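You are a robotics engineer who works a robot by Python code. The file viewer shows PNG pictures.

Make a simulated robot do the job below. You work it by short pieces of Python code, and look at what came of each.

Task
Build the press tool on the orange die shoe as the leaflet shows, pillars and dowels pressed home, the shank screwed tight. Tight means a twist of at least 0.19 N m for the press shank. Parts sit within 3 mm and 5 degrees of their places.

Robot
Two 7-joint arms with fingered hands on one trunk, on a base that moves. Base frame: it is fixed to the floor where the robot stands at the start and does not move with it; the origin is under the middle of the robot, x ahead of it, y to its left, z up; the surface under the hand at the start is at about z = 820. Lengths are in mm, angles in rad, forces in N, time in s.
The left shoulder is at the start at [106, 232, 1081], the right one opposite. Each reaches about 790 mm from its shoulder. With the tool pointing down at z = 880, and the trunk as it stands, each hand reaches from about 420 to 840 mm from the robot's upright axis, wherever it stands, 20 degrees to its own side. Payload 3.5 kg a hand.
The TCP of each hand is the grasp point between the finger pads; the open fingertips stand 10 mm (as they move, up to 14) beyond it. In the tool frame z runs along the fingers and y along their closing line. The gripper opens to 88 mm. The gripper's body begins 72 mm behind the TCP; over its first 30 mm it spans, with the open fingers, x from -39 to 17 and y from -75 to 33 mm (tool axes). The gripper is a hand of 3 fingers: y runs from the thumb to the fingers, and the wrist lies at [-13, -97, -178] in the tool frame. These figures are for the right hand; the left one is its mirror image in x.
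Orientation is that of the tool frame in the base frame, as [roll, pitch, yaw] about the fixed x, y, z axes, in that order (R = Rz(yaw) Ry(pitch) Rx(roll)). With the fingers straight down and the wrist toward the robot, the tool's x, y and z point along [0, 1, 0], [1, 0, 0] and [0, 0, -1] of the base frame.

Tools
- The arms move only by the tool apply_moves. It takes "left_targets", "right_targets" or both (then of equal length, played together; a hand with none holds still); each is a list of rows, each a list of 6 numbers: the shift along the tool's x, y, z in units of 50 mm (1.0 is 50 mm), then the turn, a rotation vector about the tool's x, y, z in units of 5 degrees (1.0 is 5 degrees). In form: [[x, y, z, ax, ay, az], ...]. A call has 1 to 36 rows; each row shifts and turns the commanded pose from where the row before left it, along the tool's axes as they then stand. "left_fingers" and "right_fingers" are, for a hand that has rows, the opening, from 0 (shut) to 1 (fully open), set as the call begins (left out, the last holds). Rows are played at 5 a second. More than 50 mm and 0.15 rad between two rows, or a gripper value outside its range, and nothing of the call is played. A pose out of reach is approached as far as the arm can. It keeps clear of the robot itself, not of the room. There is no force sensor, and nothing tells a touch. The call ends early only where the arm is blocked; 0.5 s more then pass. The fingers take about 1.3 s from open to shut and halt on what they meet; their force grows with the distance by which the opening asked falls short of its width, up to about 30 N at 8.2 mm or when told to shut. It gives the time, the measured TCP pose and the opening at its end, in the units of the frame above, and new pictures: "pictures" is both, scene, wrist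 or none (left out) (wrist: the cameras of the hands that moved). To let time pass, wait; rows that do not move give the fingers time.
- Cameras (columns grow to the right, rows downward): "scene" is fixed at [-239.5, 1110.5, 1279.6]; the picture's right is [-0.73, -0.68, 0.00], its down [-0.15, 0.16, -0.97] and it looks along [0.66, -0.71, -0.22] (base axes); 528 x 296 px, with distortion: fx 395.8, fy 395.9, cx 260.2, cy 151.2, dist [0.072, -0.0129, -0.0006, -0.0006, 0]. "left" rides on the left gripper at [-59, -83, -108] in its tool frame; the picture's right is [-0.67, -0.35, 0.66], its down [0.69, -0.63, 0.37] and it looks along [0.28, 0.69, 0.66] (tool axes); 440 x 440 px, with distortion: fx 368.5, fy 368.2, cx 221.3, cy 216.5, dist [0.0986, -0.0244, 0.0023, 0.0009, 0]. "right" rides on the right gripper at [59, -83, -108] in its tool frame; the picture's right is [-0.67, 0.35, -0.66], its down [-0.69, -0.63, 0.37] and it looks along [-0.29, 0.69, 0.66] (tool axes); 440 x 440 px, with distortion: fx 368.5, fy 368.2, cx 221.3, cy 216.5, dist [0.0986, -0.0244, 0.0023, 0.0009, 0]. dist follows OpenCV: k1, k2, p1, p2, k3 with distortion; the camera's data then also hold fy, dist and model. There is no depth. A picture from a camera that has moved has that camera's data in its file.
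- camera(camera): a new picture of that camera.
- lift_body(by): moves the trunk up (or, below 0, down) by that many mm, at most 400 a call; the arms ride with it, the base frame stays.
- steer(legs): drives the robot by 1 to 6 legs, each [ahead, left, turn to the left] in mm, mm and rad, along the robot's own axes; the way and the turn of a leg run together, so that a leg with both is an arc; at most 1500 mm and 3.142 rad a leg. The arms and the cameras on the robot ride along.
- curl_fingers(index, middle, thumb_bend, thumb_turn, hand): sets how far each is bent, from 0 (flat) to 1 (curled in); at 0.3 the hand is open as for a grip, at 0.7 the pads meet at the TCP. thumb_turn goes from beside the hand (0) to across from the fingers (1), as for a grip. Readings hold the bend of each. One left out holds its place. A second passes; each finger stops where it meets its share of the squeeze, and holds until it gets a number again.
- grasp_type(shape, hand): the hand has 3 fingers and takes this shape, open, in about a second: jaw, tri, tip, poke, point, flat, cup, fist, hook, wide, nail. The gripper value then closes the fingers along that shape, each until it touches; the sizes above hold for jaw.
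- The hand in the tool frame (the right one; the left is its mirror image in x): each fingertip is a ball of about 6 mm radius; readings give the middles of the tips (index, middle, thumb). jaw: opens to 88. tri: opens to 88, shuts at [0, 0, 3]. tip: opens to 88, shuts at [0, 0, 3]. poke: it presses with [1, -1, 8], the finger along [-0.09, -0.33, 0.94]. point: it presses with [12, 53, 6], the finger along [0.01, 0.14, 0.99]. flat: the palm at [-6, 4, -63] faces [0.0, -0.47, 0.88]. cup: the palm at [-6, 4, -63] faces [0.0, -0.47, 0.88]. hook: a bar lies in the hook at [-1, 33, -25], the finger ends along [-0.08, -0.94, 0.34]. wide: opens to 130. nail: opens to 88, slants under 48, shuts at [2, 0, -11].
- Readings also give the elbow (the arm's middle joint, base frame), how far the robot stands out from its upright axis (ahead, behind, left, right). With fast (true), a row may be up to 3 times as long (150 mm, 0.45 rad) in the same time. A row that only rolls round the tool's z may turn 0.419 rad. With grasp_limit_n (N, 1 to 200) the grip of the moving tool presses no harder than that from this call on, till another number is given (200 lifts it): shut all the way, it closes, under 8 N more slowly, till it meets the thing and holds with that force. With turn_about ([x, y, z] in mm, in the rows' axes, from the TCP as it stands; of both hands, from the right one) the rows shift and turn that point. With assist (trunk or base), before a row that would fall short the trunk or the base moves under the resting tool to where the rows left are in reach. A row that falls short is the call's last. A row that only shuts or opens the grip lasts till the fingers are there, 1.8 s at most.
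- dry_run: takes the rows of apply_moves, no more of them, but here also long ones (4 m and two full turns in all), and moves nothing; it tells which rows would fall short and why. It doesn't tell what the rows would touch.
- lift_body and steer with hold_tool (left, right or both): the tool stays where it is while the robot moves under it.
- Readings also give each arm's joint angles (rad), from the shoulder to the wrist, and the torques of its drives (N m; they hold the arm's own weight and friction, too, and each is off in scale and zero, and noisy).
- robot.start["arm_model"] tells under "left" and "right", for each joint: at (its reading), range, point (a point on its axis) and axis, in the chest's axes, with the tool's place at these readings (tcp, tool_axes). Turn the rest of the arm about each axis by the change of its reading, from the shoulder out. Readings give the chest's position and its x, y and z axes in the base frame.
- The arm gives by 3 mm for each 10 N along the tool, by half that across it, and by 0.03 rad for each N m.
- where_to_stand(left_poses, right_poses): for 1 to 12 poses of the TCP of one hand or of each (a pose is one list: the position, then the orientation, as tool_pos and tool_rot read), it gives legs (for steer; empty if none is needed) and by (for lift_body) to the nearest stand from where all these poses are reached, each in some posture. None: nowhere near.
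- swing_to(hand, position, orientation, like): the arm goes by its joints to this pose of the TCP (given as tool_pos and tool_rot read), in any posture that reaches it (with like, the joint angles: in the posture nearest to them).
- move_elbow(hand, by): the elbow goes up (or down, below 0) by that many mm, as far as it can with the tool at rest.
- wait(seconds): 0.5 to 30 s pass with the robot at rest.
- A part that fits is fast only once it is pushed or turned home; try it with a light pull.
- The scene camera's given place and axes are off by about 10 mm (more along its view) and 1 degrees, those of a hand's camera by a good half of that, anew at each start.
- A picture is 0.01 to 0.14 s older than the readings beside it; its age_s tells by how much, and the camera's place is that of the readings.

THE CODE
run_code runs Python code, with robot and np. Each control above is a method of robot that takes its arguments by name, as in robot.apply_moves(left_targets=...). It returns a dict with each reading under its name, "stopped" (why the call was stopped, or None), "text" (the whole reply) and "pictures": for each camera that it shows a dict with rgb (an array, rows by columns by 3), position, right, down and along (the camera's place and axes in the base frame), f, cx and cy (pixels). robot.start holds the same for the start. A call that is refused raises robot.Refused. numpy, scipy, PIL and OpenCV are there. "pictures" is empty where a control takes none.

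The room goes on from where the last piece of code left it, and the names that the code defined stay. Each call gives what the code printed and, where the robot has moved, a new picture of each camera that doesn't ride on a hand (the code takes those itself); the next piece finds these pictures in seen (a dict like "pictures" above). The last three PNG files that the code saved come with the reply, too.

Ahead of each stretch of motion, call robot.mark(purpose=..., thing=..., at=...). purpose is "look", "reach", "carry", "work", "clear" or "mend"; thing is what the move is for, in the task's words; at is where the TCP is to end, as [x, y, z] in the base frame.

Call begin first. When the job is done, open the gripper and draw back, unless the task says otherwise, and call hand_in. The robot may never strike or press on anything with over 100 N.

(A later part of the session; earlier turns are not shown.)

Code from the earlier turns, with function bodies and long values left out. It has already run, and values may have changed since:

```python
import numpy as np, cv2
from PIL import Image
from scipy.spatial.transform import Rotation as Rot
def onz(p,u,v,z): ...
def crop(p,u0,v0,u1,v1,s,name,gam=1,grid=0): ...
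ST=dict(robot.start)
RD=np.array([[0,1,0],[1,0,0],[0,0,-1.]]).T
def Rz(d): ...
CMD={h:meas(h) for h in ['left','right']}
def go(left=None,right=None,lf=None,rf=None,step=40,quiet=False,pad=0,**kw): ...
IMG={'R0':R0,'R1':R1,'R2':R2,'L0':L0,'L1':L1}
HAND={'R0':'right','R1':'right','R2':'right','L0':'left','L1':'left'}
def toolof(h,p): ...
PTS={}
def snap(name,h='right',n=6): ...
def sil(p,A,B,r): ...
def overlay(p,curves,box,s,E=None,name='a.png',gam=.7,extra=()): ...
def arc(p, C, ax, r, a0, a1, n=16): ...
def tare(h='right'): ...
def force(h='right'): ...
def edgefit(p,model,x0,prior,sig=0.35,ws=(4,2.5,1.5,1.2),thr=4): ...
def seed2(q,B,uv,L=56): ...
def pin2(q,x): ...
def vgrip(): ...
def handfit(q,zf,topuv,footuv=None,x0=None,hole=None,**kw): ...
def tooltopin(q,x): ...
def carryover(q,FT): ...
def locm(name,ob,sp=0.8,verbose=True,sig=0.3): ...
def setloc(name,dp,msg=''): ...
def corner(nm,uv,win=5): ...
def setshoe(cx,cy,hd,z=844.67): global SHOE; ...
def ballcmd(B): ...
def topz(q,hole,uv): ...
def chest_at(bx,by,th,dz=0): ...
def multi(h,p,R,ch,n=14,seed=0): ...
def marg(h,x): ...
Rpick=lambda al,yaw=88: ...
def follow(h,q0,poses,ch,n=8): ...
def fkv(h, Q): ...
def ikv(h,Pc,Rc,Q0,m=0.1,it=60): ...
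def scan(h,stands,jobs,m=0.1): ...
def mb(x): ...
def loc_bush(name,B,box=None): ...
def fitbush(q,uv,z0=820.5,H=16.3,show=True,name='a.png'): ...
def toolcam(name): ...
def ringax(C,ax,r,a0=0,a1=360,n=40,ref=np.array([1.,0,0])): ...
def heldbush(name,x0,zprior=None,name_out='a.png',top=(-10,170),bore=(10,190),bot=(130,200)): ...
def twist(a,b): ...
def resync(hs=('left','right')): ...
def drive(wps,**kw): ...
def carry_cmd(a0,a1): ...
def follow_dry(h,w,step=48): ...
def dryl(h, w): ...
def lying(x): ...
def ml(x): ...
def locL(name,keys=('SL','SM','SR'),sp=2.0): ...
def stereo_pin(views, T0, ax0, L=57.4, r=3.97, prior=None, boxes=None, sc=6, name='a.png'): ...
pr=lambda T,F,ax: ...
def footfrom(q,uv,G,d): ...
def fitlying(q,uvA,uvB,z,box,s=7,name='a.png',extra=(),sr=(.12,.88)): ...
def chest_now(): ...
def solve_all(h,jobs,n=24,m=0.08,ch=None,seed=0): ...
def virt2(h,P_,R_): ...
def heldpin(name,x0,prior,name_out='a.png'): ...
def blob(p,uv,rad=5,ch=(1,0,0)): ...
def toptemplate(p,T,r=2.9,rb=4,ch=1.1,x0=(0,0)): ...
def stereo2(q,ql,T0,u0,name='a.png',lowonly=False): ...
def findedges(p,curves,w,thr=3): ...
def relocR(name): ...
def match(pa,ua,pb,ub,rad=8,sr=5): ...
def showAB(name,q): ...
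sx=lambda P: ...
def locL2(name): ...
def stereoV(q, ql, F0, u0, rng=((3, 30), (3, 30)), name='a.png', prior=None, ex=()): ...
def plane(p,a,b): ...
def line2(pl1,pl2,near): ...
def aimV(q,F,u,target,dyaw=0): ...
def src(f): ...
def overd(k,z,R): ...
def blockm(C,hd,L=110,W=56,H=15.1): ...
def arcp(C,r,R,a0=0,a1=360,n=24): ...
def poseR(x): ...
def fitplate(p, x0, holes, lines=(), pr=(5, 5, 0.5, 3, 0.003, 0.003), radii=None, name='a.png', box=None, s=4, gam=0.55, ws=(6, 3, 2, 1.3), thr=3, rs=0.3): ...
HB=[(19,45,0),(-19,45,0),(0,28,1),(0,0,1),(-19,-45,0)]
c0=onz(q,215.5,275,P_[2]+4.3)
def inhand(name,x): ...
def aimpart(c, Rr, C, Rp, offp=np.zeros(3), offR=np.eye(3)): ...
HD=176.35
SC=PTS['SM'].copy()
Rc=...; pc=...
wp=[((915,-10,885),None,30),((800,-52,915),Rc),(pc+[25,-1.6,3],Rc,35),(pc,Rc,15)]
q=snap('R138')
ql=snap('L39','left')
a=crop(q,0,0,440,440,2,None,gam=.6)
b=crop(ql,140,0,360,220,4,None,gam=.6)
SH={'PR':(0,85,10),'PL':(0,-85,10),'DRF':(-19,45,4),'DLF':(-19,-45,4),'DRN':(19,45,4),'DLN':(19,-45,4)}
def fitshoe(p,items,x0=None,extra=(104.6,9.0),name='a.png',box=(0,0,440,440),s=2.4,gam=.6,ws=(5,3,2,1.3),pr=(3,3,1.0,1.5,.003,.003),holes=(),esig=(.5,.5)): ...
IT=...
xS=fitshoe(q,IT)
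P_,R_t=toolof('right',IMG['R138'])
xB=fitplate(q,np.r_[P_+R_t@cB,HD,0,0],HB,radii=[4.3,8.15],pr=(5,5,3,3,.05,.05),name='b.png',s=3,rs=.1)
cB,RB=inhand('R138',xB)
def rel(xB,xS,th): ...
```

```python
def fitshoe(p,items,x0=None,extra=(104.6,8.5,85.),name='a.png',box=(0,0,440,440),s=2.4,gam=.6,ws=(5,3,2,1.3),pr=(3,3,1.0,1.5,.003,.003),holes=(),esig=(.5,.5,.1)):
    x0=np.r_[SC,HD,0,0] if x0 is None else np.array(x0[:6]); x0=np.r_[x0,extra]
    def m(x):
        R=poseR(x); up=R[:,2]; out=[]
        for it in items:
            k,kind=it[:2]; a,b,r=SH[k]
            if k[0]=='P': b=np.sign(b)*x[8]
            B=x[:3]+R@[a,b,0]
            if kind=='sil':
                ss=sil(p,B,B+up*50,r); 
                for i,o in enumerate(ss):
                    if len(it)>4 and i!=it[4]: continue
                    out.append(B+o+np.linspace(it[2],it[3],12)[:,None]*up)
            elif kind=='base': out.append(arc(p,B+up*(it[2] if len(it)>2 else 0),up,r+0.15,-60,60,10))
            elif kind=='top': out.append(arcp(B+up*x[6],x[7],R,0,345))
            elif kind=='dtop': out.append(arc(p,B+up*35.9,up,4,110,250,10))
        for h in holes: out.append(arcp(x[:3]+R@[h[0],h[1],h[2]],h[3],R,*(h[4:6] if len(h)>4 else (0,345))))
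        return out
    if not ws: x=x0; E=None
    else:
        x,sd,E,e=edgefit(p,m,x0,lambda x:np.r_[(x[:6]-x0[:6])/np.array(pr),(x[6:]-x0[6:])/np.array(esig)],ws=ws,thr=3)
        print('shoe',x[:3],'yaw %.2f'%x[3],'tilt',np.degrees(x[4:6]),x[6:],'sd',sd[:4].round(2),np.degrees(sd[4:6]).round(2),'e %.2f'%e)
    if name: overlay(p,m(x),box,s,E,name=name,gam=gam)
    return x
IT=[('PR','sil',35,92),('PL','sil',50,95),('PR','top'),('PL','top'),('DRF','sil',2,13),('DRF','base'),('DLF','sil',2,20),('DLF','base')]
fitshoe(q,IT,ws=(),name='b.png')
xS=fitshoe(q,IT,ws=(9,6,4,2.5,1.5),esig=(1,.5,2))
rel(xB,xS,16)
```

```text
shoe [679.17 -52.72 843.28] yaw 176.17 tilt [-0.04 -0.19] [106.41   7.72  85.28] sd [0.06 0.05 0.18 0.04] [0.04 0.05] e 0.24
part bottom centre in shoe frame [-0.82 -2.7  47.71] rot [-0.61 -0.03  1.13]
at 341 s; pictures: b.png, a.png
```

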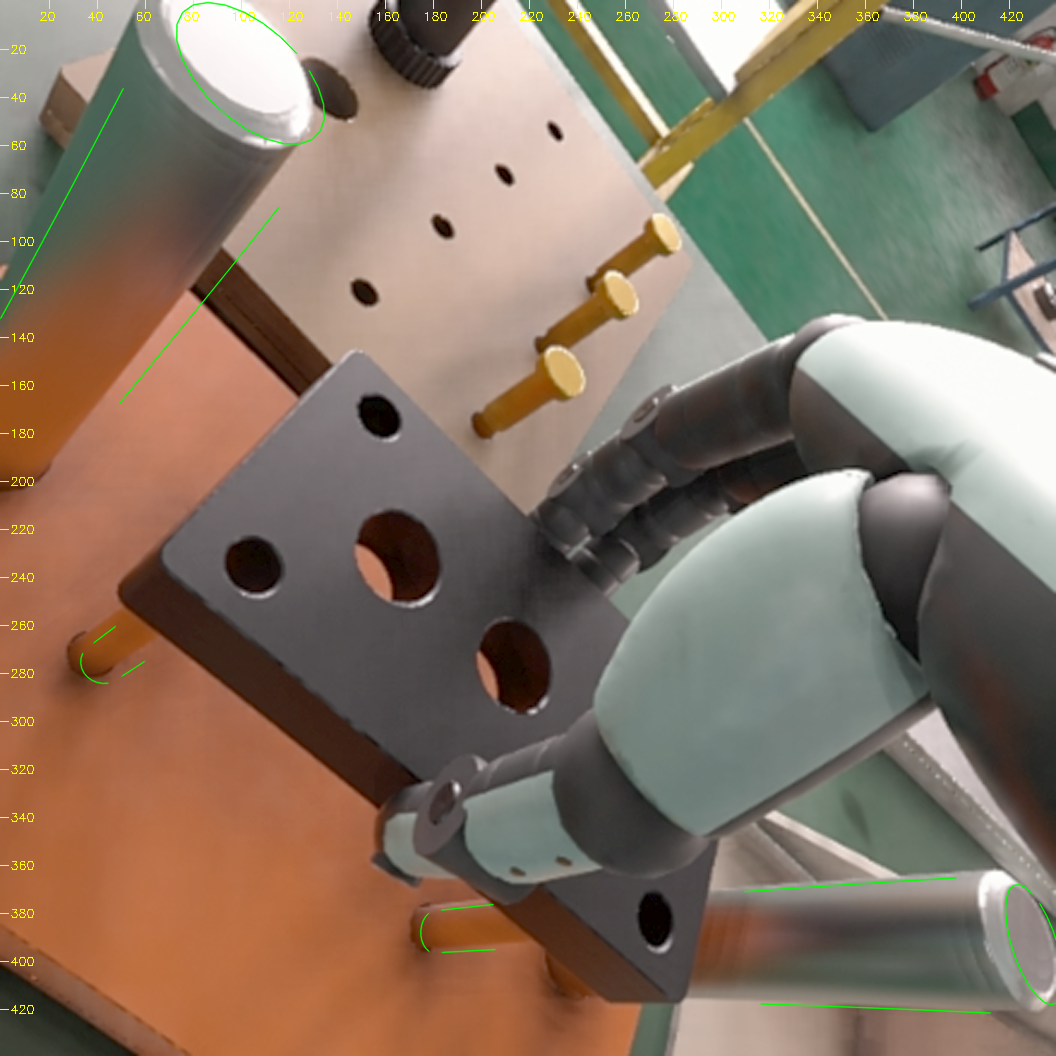

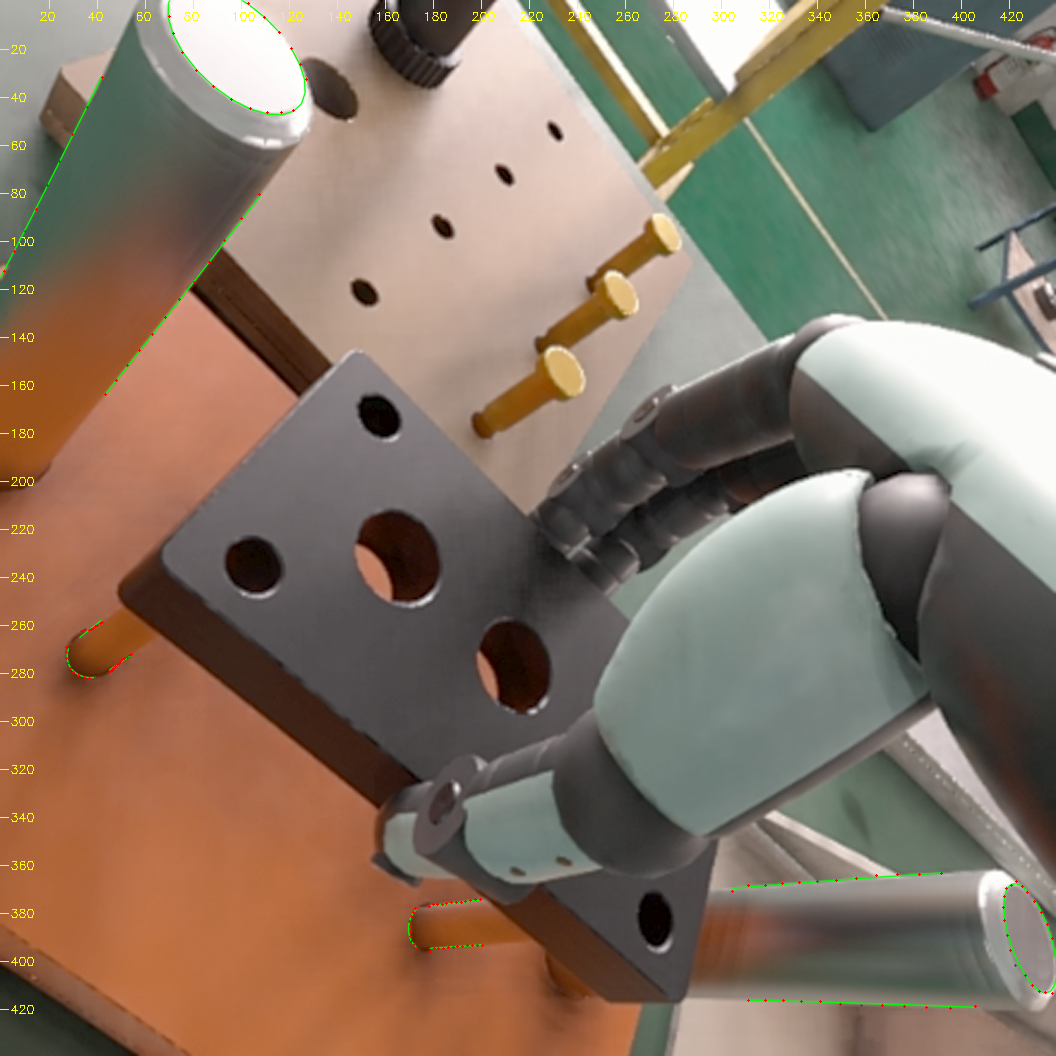

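```python
IT2=[('PR','sil',30,95),('PL','sil',50,98),('PR','top'),('PL','top'),('DRF','sil',2,13),('DLF','sil',2,20)]
xS2=fitshoe(q,IT2,x0=xS,extra=(106,7.7,85),ws=(2.5,1.5,1.2),esig=(1,.5,.02),name=None); rel(xB,xS2,16)
xS3=fitshoe(q,IT2,x0=xS,extra=(106,7.7,85),ws=(2.5,1.5,1.2),esig=(1,.5,.02),pr=(3,3,1,1.5,.01,.01),name=None); rel(xB,xS3,16)
ITL=[('PR','sil',10,95),('DRF','sil',3,32),('DLF','sil',3,25),('DRF','base'),('DLF','base'),('DRF','dtop'),('PR','base')]
xSl=fitshoe(ql,ITL,extra=(105,7.7,85),ws=(4,2.5,1.5,1.2),holes=[(0,28,0,4.3)],box=(140,0,330,170),s=5,name='a.png')
Rs=poseR(xSl); d0=poseR(xS2).T@(xB[:3]-xS2[:3])
LN=[((-28,50,0),(-28,-20,0)),((-25,55,0),(15,55,0)),((-25,55,-16),(15,55,-16)),((-28,50,-16),(-28,10,-16))]
xBl=fitplate(ql,np.r_[xSl[:3]+Rs@d0,xB[3:6]],[(-19,45,0),(0,28,1),(0,0,1),(0,-28,1)],LN,radii=[4.3,8.15],pr=(2,2,2,.3,.005,.005),name='b.png',box=(190,0,280,100),s=9,ws=(2,1.5,1.2),rs=.2); rel(xBl,xSl,16)
```

```text
shoe [679.25 -52.9  843.58] yaw 176.15 tilt [-0.03 -0.07] [106.3    7.66  85.01] sd [0.06 0.04 0.71 0.05] [0.05 0.04] e 0.24
part bottom centre in shoe frame [-0.63 -2.88 47.41] rot [-0.61  0.09  1.16]
shoe [679.24 -52.9  843.59] yaw 176.15 tilt [-0.03 -0.06] [106.31   7.66  85.01] sd [0.06 0.04 0.71 0.06] [0.05 0.04] e 0.24
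part bottom centre in shoe frame [-0.63 -2.88 47.41] rot [-0.62  0.1   1.15]
shoe [678.35 -48.48 845.75] yaw 175.99 tilt [ 0.44 -0.11] [105.     7.7   85.03] sd [0.13 0.64 0.25 0.06] [0.08 0.09] e 0.13
plate [679.33 -46.24 909.16] yaw 177.32 tilt [ 0.66 -0.67] r [4.24 7.91] sd [0.24 1.   0.22 0.14] [0.09 0.17] e 0.23
part bottom centre in shoe frame [-1.07 -2.87 47.39] rot [-0.24  0.54  1.33]
at 341 s; pictures: a.png, b.png
```

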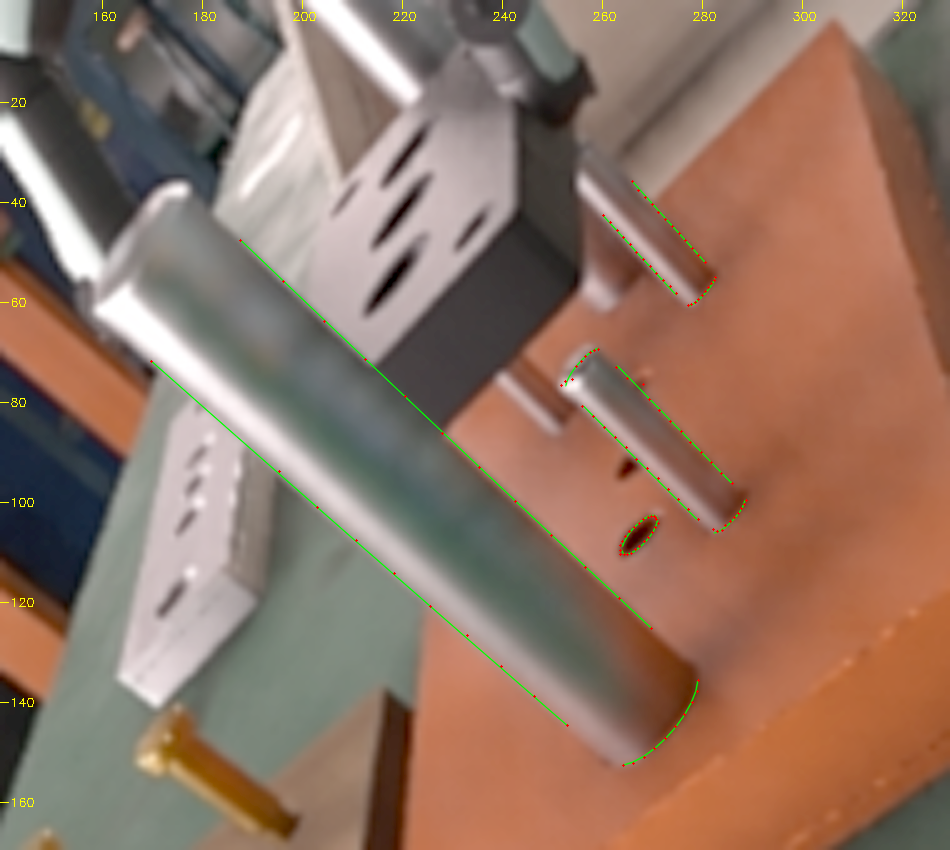

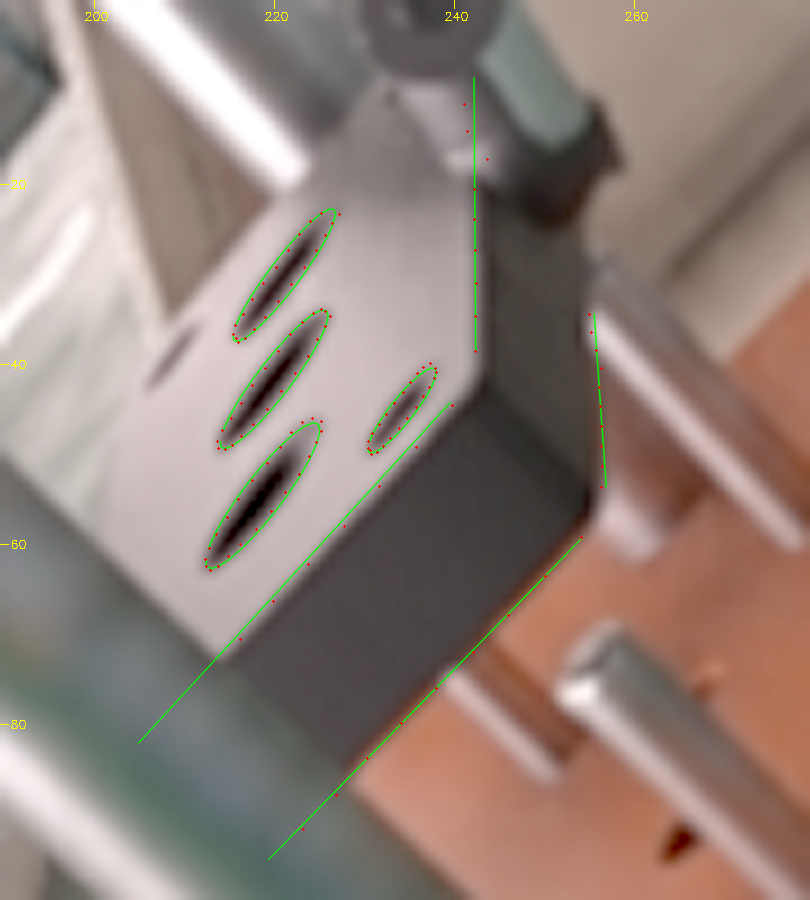

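```python
def correct(h,name,xP,xS,th,d,rot=np.zeros(3),gain=1.0):
    # moves the part's bottom centre to d (shoe frame), level with the shoe (plus rot, deg, shoe frame)
    Rs=poseR(xS); Rp=poseR(xP); F=xP[:3]-Rp[:,2]*th; Ft=xS[:3]+Rs@np.array(d,float); dR=Rs@Rot.from_rotvec(np.radians(rot)).as_matrix()@Rp.T
    P_,R_t=toolof(h,IMG[name]); Pn=Ft+dR@(P_-F)
    return CMD[h][0]+(Pn-P_), dR@CMD[h][1]
pn,Rn=correct('right','R138',xB,xS2,16,(0.15,0,38.6),rot=(-.1,-.1,0))
go(right=[(pn,Rn,5)])
def measB(n,nl=None,items=IT2):
    global q,ql,xB,xS2,cB,RB
    q=snap(n); P_,R_t=toolof('right',IMG[n])
    Rp=R_t@RB; yaw=np.degrees(np.arctan2(Rp[1,0],Rp[0,0]))%360
    xB=fitplate(q,np.r_[P_+R_t@cB,yaw,0,0],HB,radii=[4.3,8.15],pr=(5,5,3,3,.05,.05),name=None,rs=.1); cB,RB=inhand(n,xB)
    xS2=fitshoe(q,items,x0=xS2,extra=(106.3,7.66,85),ws=(6,4,2.5,1.5,1.2),esig=(1,.3,.02),name='a.png'); return rel(xB,xS2,16)
d=measB('R139'); force()
```

```text
right t 342.3 pos [677.1 -51.7 896.6] err [-1.33  3.23  1.27] deg [ 0.4   0.31 -0.1 ] w 43.6 q [ 2.11  0.68 -1.92  1.38 -2.    0.98 -2.17]
["right joints allow a turn about the tool's z of: [1.222, -0.524]"]
R139 tool [676.65 -53.28 897.96] err [-1.79  1.65  2.64] [0.49 0.12 0.07] tips [[5.1, 27.9, 3.1], [-9.2, 28.6, 2.7], [0.3, -34.2, 2.7]]
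plate [678.39 -52.53 899.74] yaw 176.32 tilt [0.3  0.13] r [4.31 8.16] sd [0.08 0.05 0.1  0.08] [0.14 0.17] e 0.27
in tool [-0.89 -1.7  -1.75] rel [-0.66  0.1  -0.45]
shoe [678.35 -52.69 844.22] yaw 176.17 tilt [0.16 0.1 ] [106.94   7.72  85.01] sd [0.06 0.05 0.71 0.05] [0.06 0.05] e 0.24
part bottom centre in shoe frame [ 0.08 -0.34 39.52] rot [-0.14 -0.04  0.15]
force on thing ~ [-2.3 -0.6 -1.8] dtau [-0.83 -0.68  0.02 -0.7  -0.04 -0.11 -0.04]
at 342 s; pictures: scene, a.png
```

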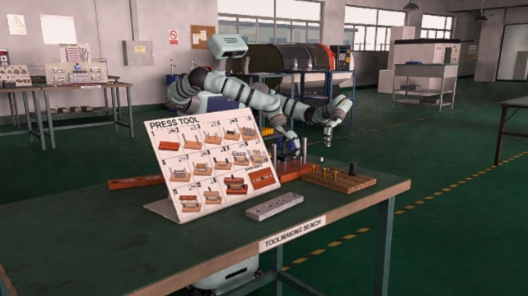

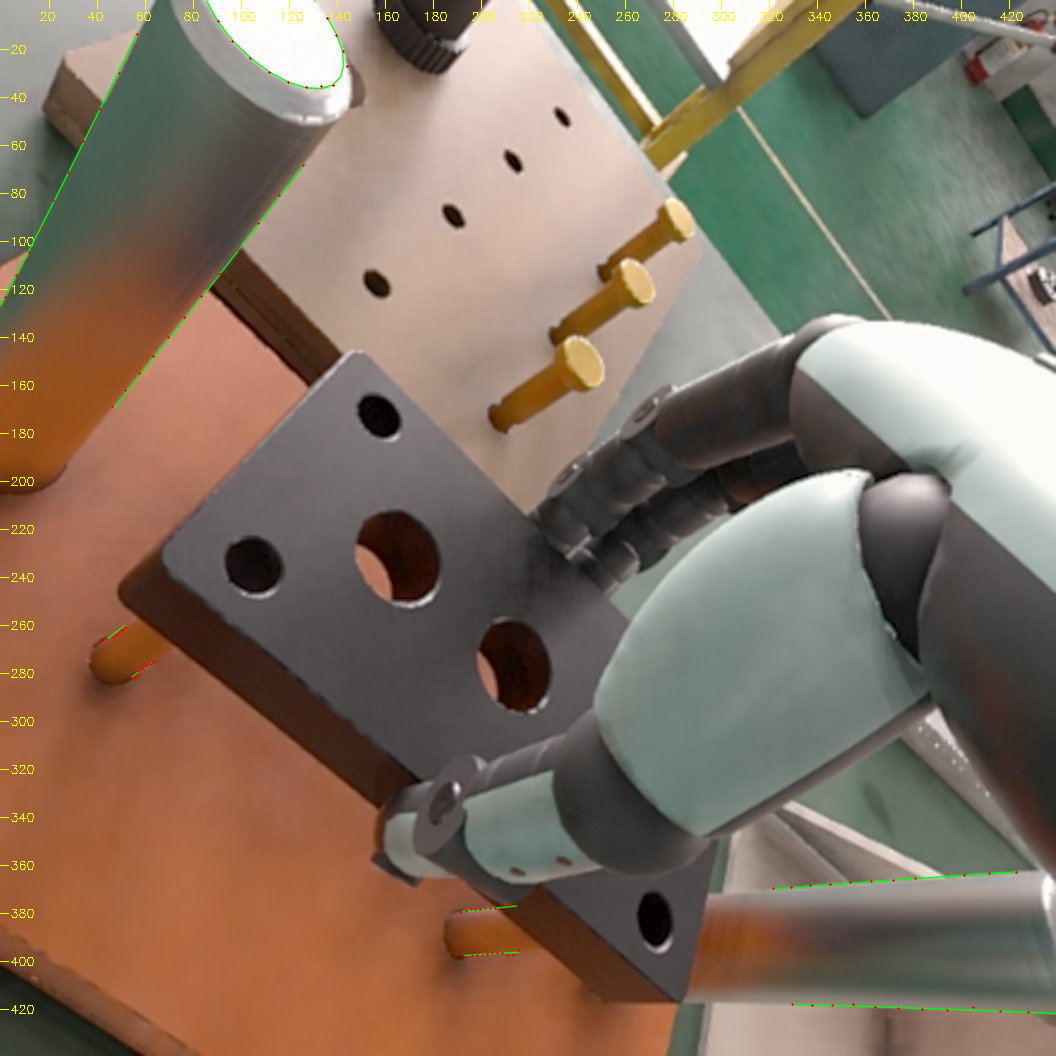

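```python
tare()
pn,Rn=correct('right','R139',xB,xS2,16,(0.1,0,39.5),rot=(-.1,-.05,0))
go(right=[(pn+[0,0,-1.5],Rn,3),(pn+[0,0,-9],Rn,2.5)]); force()
IT3=[('PR','sil',30,95),('PL','sil',50,90),('PR','top'),('DRF','sil',2,9),('DLF','sil',2,12)]
d=measB('R140',items=IT3)
```

```text
right t 343.4 pos [676.6 -54.7 894.8] err [-1.79  0.56  8.49] deg [ 0.39  0.36 -0.52] w 43.7 q [ 2.1   0.67 -1.92  1.36 -2.    0.98 -2.16]
["right joints allow a turn about the tool's z of: [1.222, -0.524]"]
force on thing ~ [ -0.9  -0.4 -16. ] dtau [-9.91 -2.82 -3.65  3.41  0.66  0.71 -0.15]
R140 tool [676.78 -54.83 895.46] err [-1.61  0.43  9.15] [ 0.6   0.2  -0.38] tips [[5.1, 27.9, 3.1], [-9.6, 28.1, 3.3], [1.4, -33.7, 4.3]]
plate [679.   -54.72 898.57] yaw 174.17 tilt [ 0.02 -0.1 ] r [4.32 8.07] sd [0.08 0.05 0.09 0.08] [0.15 0.16] e 0.29
in tool [-0.32 -2.22 -3.09] rel [-0.31  0.43  1.09]
shoe [678.86 -52.62 844.52] yaw 175.96 tilt [0.27 0.02] [106.61   7.77  85.01] sd [0.05 0.04 0.71 0.04] [0.05 0.05] e 0.18
part bottom centre in shoe frame [-0.29  1.9  38.06] rot [ 0.24  0.14 -1.79]
at 343 s; pictures: scene, a.png
```

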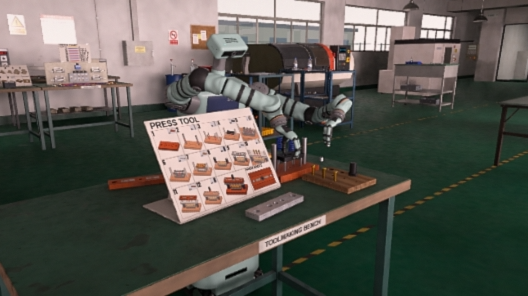

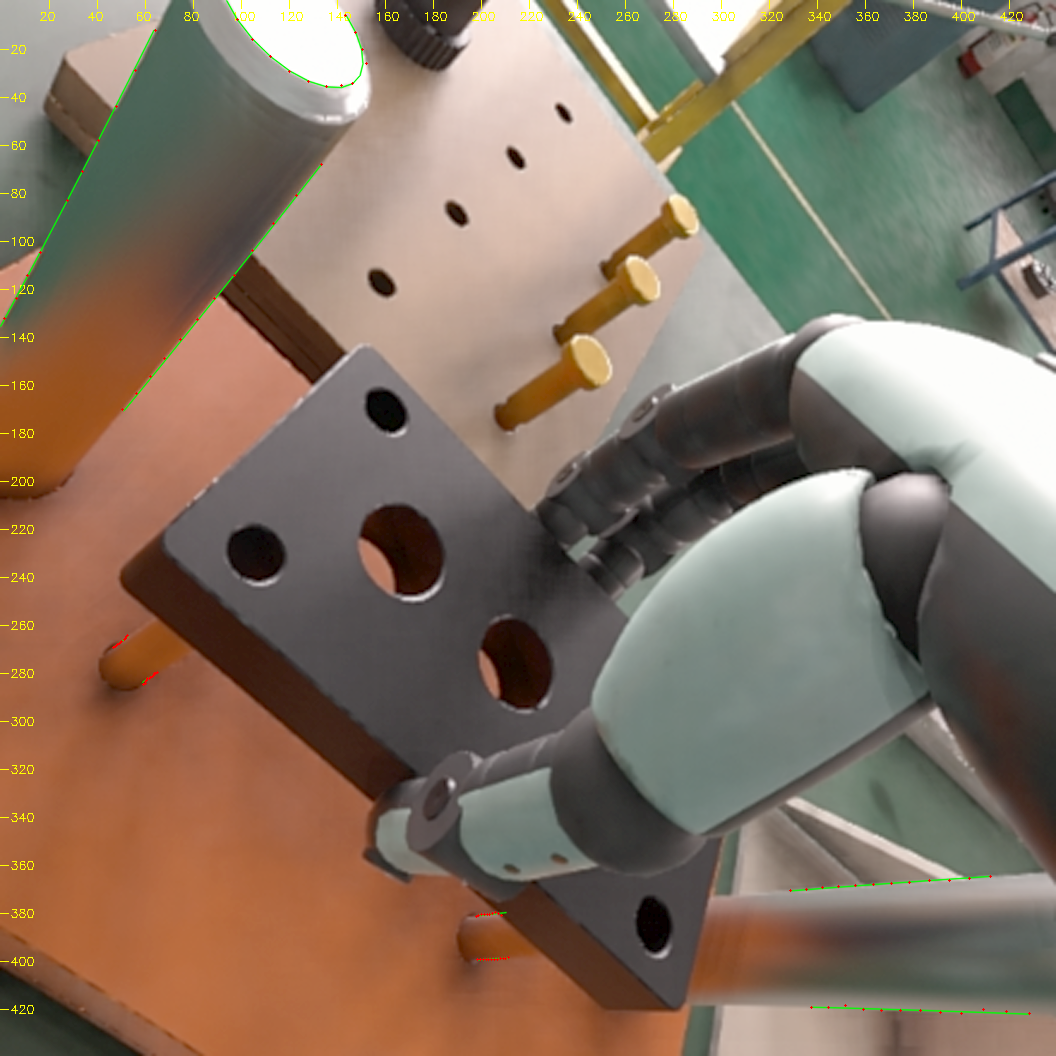

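```python
p,R=CMD['right']
go(right=[(p+[0,0.8,5.2],Rz(0.5)@R,2.6)]); force()
d=measB('R141',items=IT3); print(ST['right_fingertips'])
```

```text
right t 344.2 pos [676.5 -54.5 895.1] err [-1.89 -0.04  3.59] deg [ 0.38  0.25 -0.45] w 43.7 q [ 2.1   0.68 -1.92  1.36 -2.    0.98 -2.17]
["right joints allow a turn about the tool's z of: [1.222, -0.524]"]
force on thing ~ [ 0.1  1.3 -8.3] dtau [-5.36 -0.43 -2.55  2.06  0.18  0.53 -0.08]
R141 tool [676.32 -53.79 895.67] err [-2.07  0.67  4.16] [ 0.46  0.18 -0.44] tips [[5.1, 27.9, 3.1], [-9.6, 28.1, 3.3], [1.4, -33.7, 4.3]]
plate [678.35 -53.68 898.19] yaw 174.25 tilt [0.24 0.29] r [4.35 8.15] sd [0.08 0.05 0.09 0.08] [0.15 0.16] e 0.28
in tool [-0.27 -2.04 -2.5 ] rel [-0.76  0.1   1.45]
shoe [678.4  -51.85 844.66] yaw 176.03 tilt [0.18 0.2 ] [106.45   7.77  85.01] sd [0.06 0.05 0.71 0.05] [0.05 0.06] e 0.26
part bottom centre in shoe frame [ 0.15  1.67 37.53] rot [-0.06 -0.09 -1.78]
[[5.1, 27.9, 3.1], [-9.6, 28.1, 3.3], [1.4, -33.7, 4.3]]
at 344 s; pictures: scene, a.png
```

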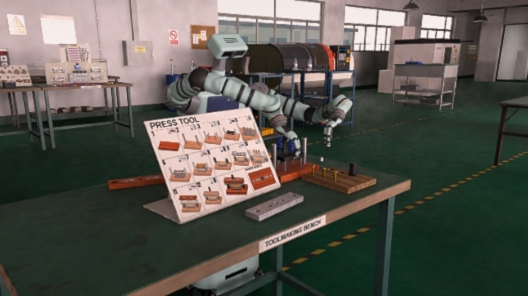

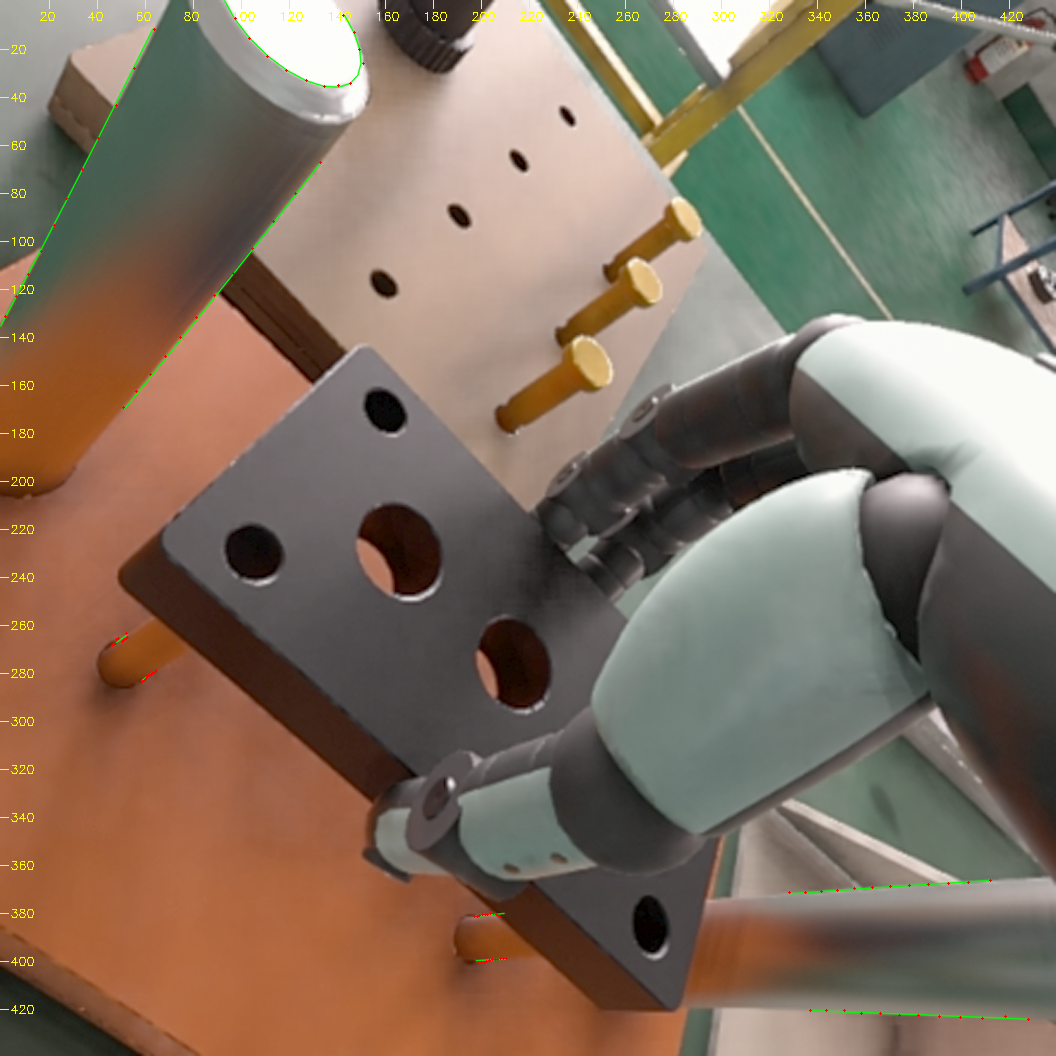

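```python
p,R=CMD['right']
pn,Rn=correct('right','R141',xB,xS2,16,(0.1,0.1,37.53))
Rn=Rz(1.6)@R
go(right=[(p+[0,0.3,3.3],R,4),(np.r_[pn[:2],p[2]+3.3],Rn,4)]); force()
d=measB('R142',items=IT3); print(ST['right_fingertips'])
```

```text
right t 345.1 pos [676.9 -51.8 895.8] err [-1.64  1.14  0.99] deg [ 0.31  0.21 -0.27] w 43.3 q [ 2.1   0.7  -1.91  1.38 -1.99  0.96 -2.2 ]
["right joints allow a turn about the tool's z of: [1.396, -0.349]"]
force on thing ~ [2.2 1.7 1.7] dtau [-0.12  1.26  0.02  0.43 -0.12  0.26 -0.13]
R142 tool [677.59 -52.19 895.75] err [-0.95  0.75  0.94] [ 0.28  0.24 -0.31] tips [[5.1, 27.9, 3.1], [-9.6, 28.1, 3.3], [0.0, -33.4, 3.7]]
plate [679.35 -51.84 897.43] yaw 176.50 tilt [1.59 0.38] r [4.33 8.16] sd [0.08 0.05 0.1  0.09] [0.16 0.17] e 0.25
in tool [-0.44 -1.75 -1.67] rel [-0.87 -1.43  0.94]
shoe [679.63 -52.22 844.65] yaw 176.17 tilt [0.17 0.29] [106.3    7.72  85.01] sd [0.06 0.04 0.71 0.05] [0.05 0.05] e 0.22
part bottom centre in shoe frame [ 0.64 -0.9  36.78] rot [-1.41 -0.18  0.33]
[[5.1, 27.9, 3.1], [-9.6, 28.1, 3.3], [0.0, -33.4, 3.7]]
at 345 s; pictures: scene, a.png
```

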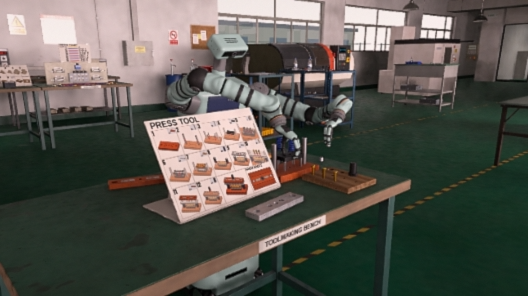

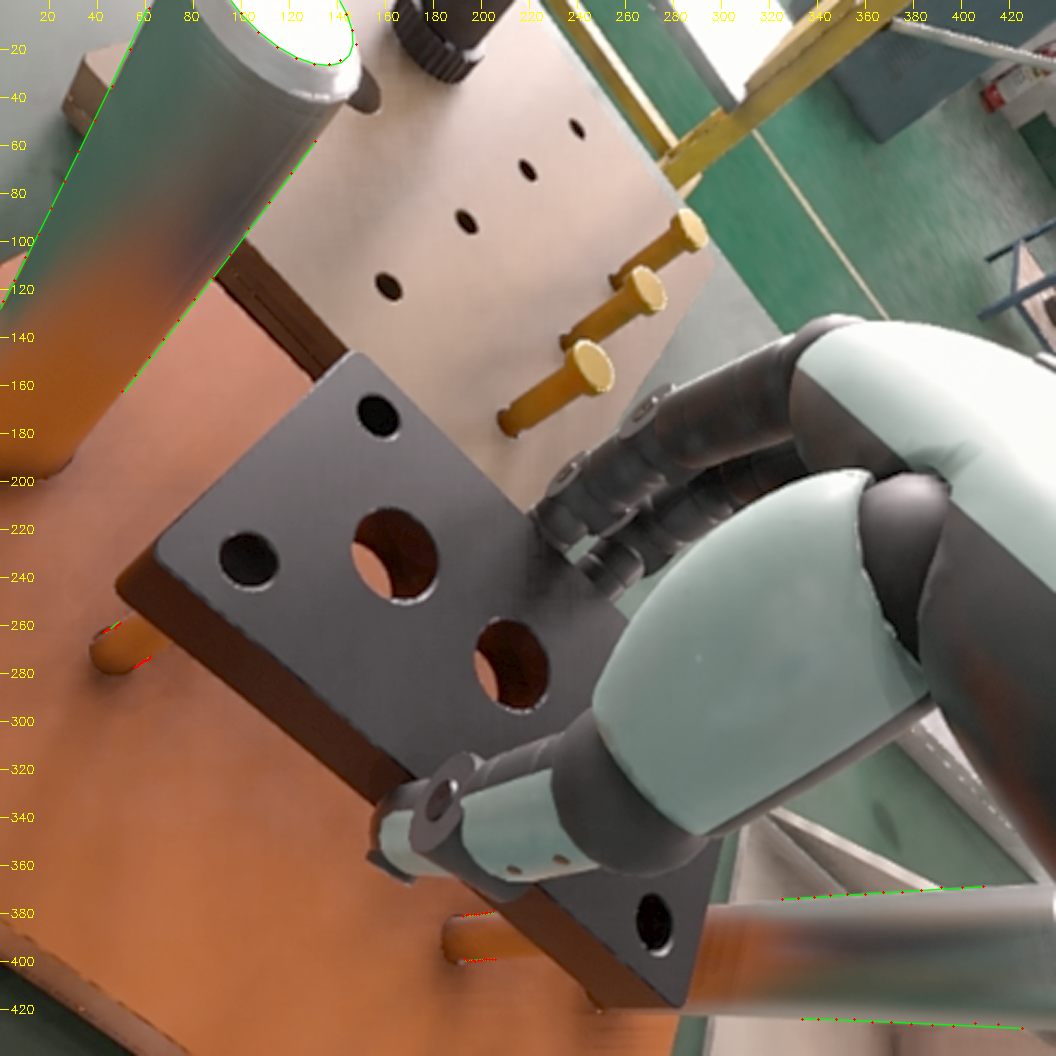

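```python
p,R=CMD['right']
Rn=Rz(-0.3)@R
go(right=[(p+[0.2,0,-2],Rn,2),(p+[0.2,0,-5],Rn,1.5)]); force()
d=measB('R143',items=IT3); print(ST['right_fingertips'])
```

```text
right t 346.2 pos [676.7 -51.6 890.1] err [-2.04  1.34  0.29] deg [ 0.37  0.2  -0.26] w 43.3 q [ 2.09  0.69 -1.91  1.38 -2.    0.96 -2.18]
["right joints allow a turn about the tool's z of: [1.396, -0.524]"]
force on thing ~ [2.3 0.9 0.3] dtau [-0.32  0.16 -0.31  0.57  0.11  0.3  -0.06]
R143 tool [676.84 -52.01 889.07] err [-1.9   0.94 -0.74] [ 0.34  0.06 -0.2 ] tips [[5.1, 27.9, 3.1], [-9.6, 28.1, 3.3], [0.0, -33.4, 3.7]]
plate [678.63 -51.36 890.88] yaw 176.52 tilt [-0.1   0.17] r [4.34 8.19] sd [0.08 0.05 0.1  0.08] [0.15 0.16] e 0.26
in tool [-0.74 -1.78 -1.78] rel [-0.75  0.33  0.71]
shoe [678.76 -52.01 844.18] yaw 176.11 tilt [0.21 0.11] [105.83   7.97  85.  ] sd [0.06 0.04 0.71 0.04] [0.05 0.05] e 0.22
part bottom centre in shoe frame [ 0.29 -0.72 30.7 ] rot [ 0.32 -0.04  0.41]
[[5.1, 27.9, 3.1], [-9.6, 28.1, 3.3], [0.0, -33.4, 3.7]]
at 346 s; pictures: scene, a.png
```

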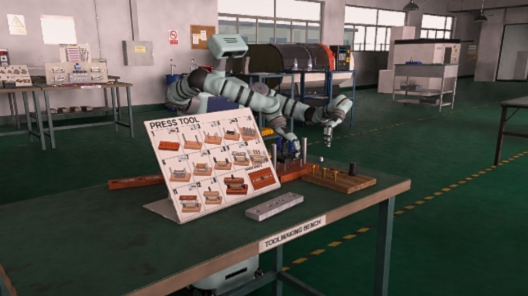

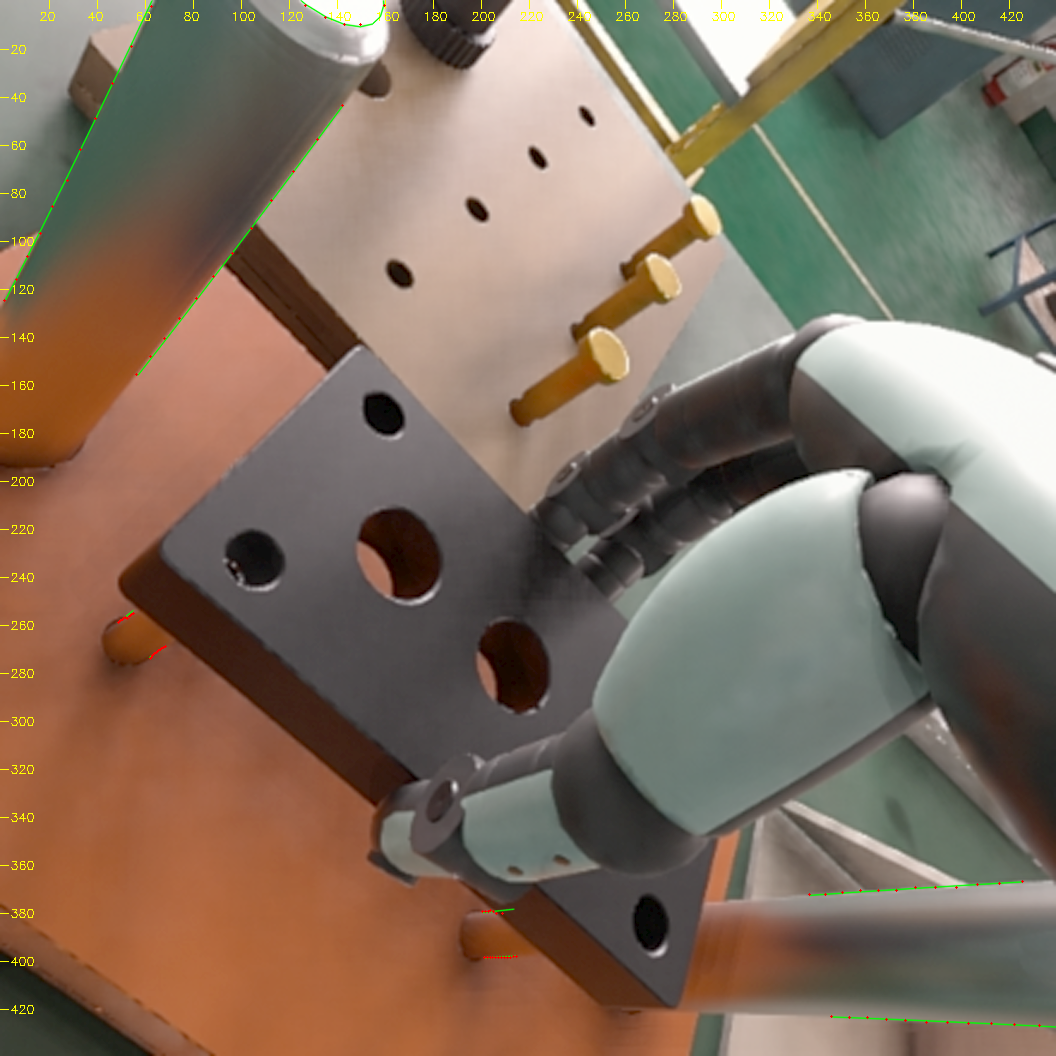

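```python
p,R=CMD['right']; tare()
go(right=[(p+[0,0,-24],R,6),(p+[0,0,-30],R,3)]); force()
q=snap('R144'); ql=snap('L40','left')
a=crop(q,0,60,380,440,2.2,None,gam=.6); b=crop(ql,170,0,360,190,4.4,None,gam=.6)
Image.fromarray(np.hstack([a,b])).save('a.png'); print(ST['right_fingertips'])
```

```text
right t 347.6 pos [676.7 -51.9 861.2] err [-2.04  1.04  1.39] deg [ 0.37  0.2  -0.37] w 43.6 q [ 2.05  0.66 -1.92  1.37 -2.05  0.93 -2.12]
["right joints allow a turn about the tool's z of: [1.396, -0.524]"]
force on thing ~ [ 0.  -0.2 -0.3] dtau [ 0.11 -0.09 -0.12  0.64 -0.15 -0.08 -0.07]
R144 tool [676.27 -51.55 862.96] err [-2.47  1.4   3.15] [ 0.3   0.08 -0.45] tips [[5.1, 27.9, 3.1], [-9.6, 27.7, 2.7], [0.0, -33.4, 3.7]]
L40 tool [ 676.52 -311.21  899.58] err [-3.48 -1.21 -0.42] [-0.17  0.05  0.19] tips [[-5.3, 8.4, 3.6], [9.2, 10.4, 4.0], [-0.6, -13.8, 2.8]]
[[5.1, 27.9, 3.1], [-9.6, 27.7, 2.7], [0.0, -33.4, 3.7]]
at 348 s; pictures: scene, a.png
```

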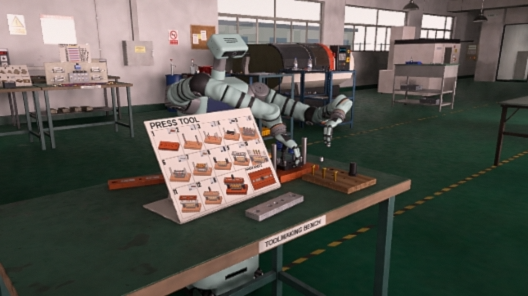

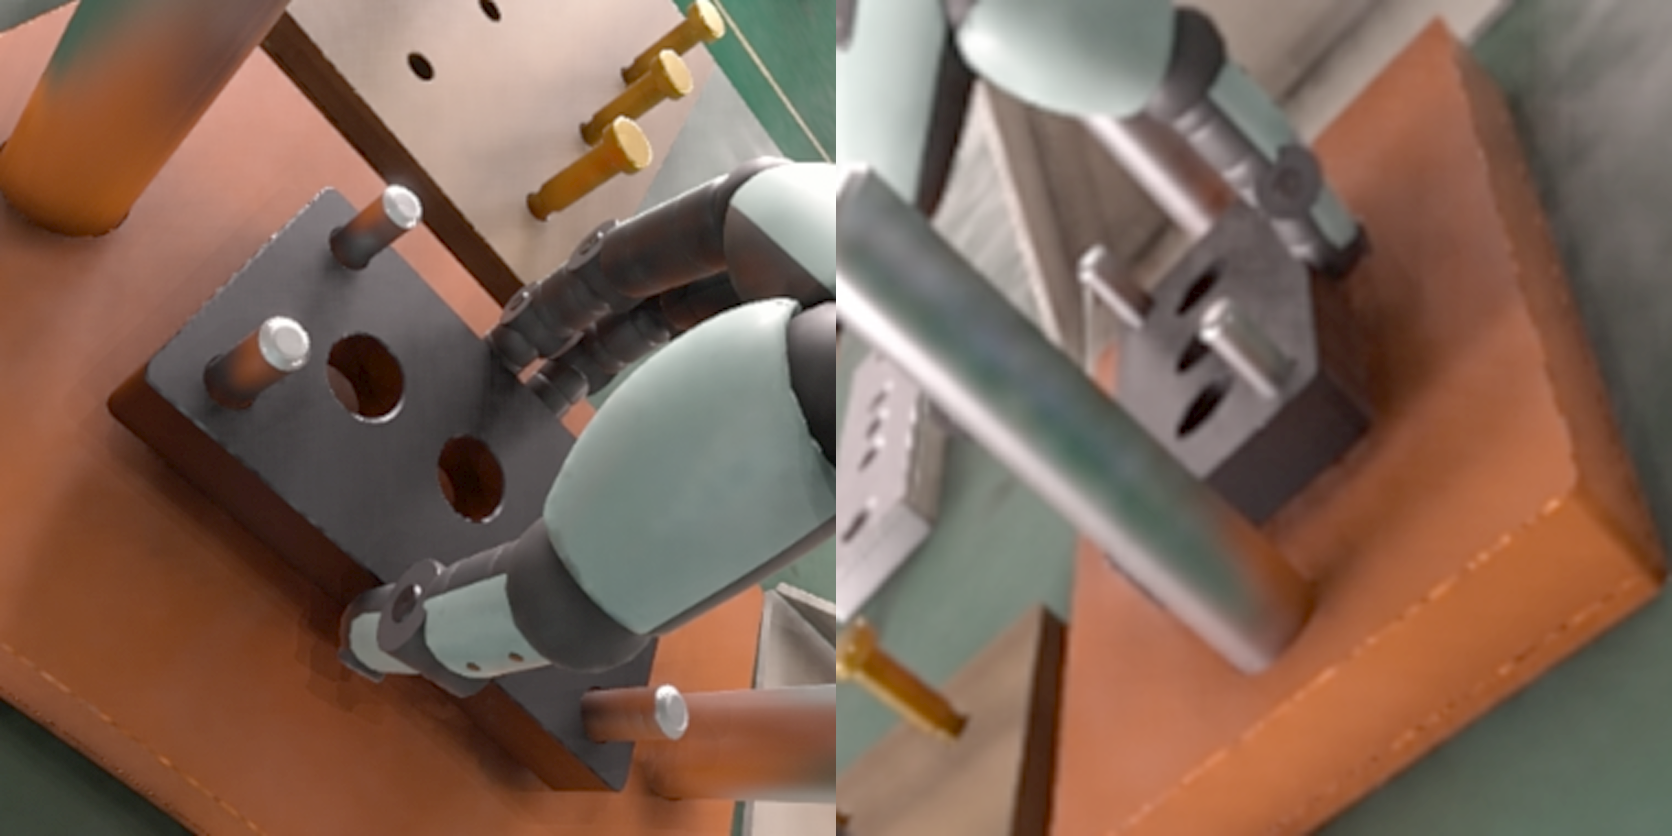

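```python
p,R=CMD['right']
robot.mark(purpose="work",thing="die block",at=[677,-52,859])
go(right=[(p+[0,0,-9],R,2.5)]); force()
q=snap('R145'); ql=snap('L41','left')
P_,R_t=toolof('right',IMG['R145'])
xB=fitplate(q,np.r_[P_+R_t@cB,176.4,0,0],[(0,28,1),(0,0,1),(19,45,0,200,340),(-19,45,0,200,340)],radii=[4.3,8.15],pr=(5,5,1,3,.01,.01),name=None,rs=.1); inhand('R145',xB)
xSl=fitshoe(ql,[('PR','sil',10,95),('DRF','sil',20,32),('DRF','dtop'),('PR','base'),('DRN','dtop')],x0=xSl,extra=(105,7.7,85),ws=(4,2.5,1.5,1.2),pr=(2,.5,2,.3,.003,.003),name=None)
LN=[((-28,50,0),(-28,10,0)),((-25,55,0),(0,55,0)),((-25,55,-16),(0,55,-16))]
xBl=fitplate(ql,np.r_[xSl[:3]+poseR(xSl)@[0,0,16],xSl[3:6]],[(0,28,1),(0,-28,1)],LN,radii=[4.3,8.0],pr=(2,.1,2,.3,.005,.005),name='b.png',box=(200,30,320,150),s=8,ws=(2,1.5,1.2),rs=.2); rel(xBl,xSl,16)
```

```text
right t 348.8 pos [676.1 -52.1 857.8] err [-2.64  0.84  6.99] deg [ 0.26  0.32 -0.37] w 44.8 q [ 2.04  0.66 -1.93  1.36 -2.06  0.92 -2.11]
["right joints allow a turn about the tool's z of: [1.222, -0.524]"]
force on thing ~ [  0.9  -0.  -15.2] dtau [-9.5  -2.55 -3.92  3.92  0.62  0.72 -0.27]
R145 tool [677.26 -52.43 857.49] err [-1.48  0.51  6.68] [ 0.39  0.18 -0.34] tips [[5.1, 27.9, 3.1], [-9.6, 27.7, 2.7], [0.0, -33.4, 3.7]]
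L41 tool [ 678.03 -311.23  900.47] err [-1.97 -1.23  0.47] [-0.12  0.12  0.11] tips [[-5.3, 8.4, 3.6], [9.2, 10.4, 4.0], [-0.6, -13.8, 2.8]]
plate [678.94 -51.85 859.83] yaw 176.86 tilt [-0.05  0.39] r [4.53 8.18] sd [0.2  0.11 0.24 0.1 ] [0.18 0.26] e 0.28
in tool [-0.67 -1.66 -2.33] rel [-0.84  0.31  0.23]
shoe [679.73 -49.26 845.99] yaw 175.71 tilt [ 0.72 -0.25] [105.     7.7   85.12] sd [0.18 0.42 0.25 0.16] [0.15 0.1 ] e 0.23
plate [679.02 -49.46 861.44] yaw 176.46 tilt [ 0.51 -0.07] r [4.3  7.68] sd [0.1  0.1  0.07 0.15] [0.08 0.22] e 0.16
part bottom centre in shoe frame [ 0.69  0.11 -0.54] rot [ 0.22 -0.16  0.75]
at 349 s; pictures: scene, b.png
```

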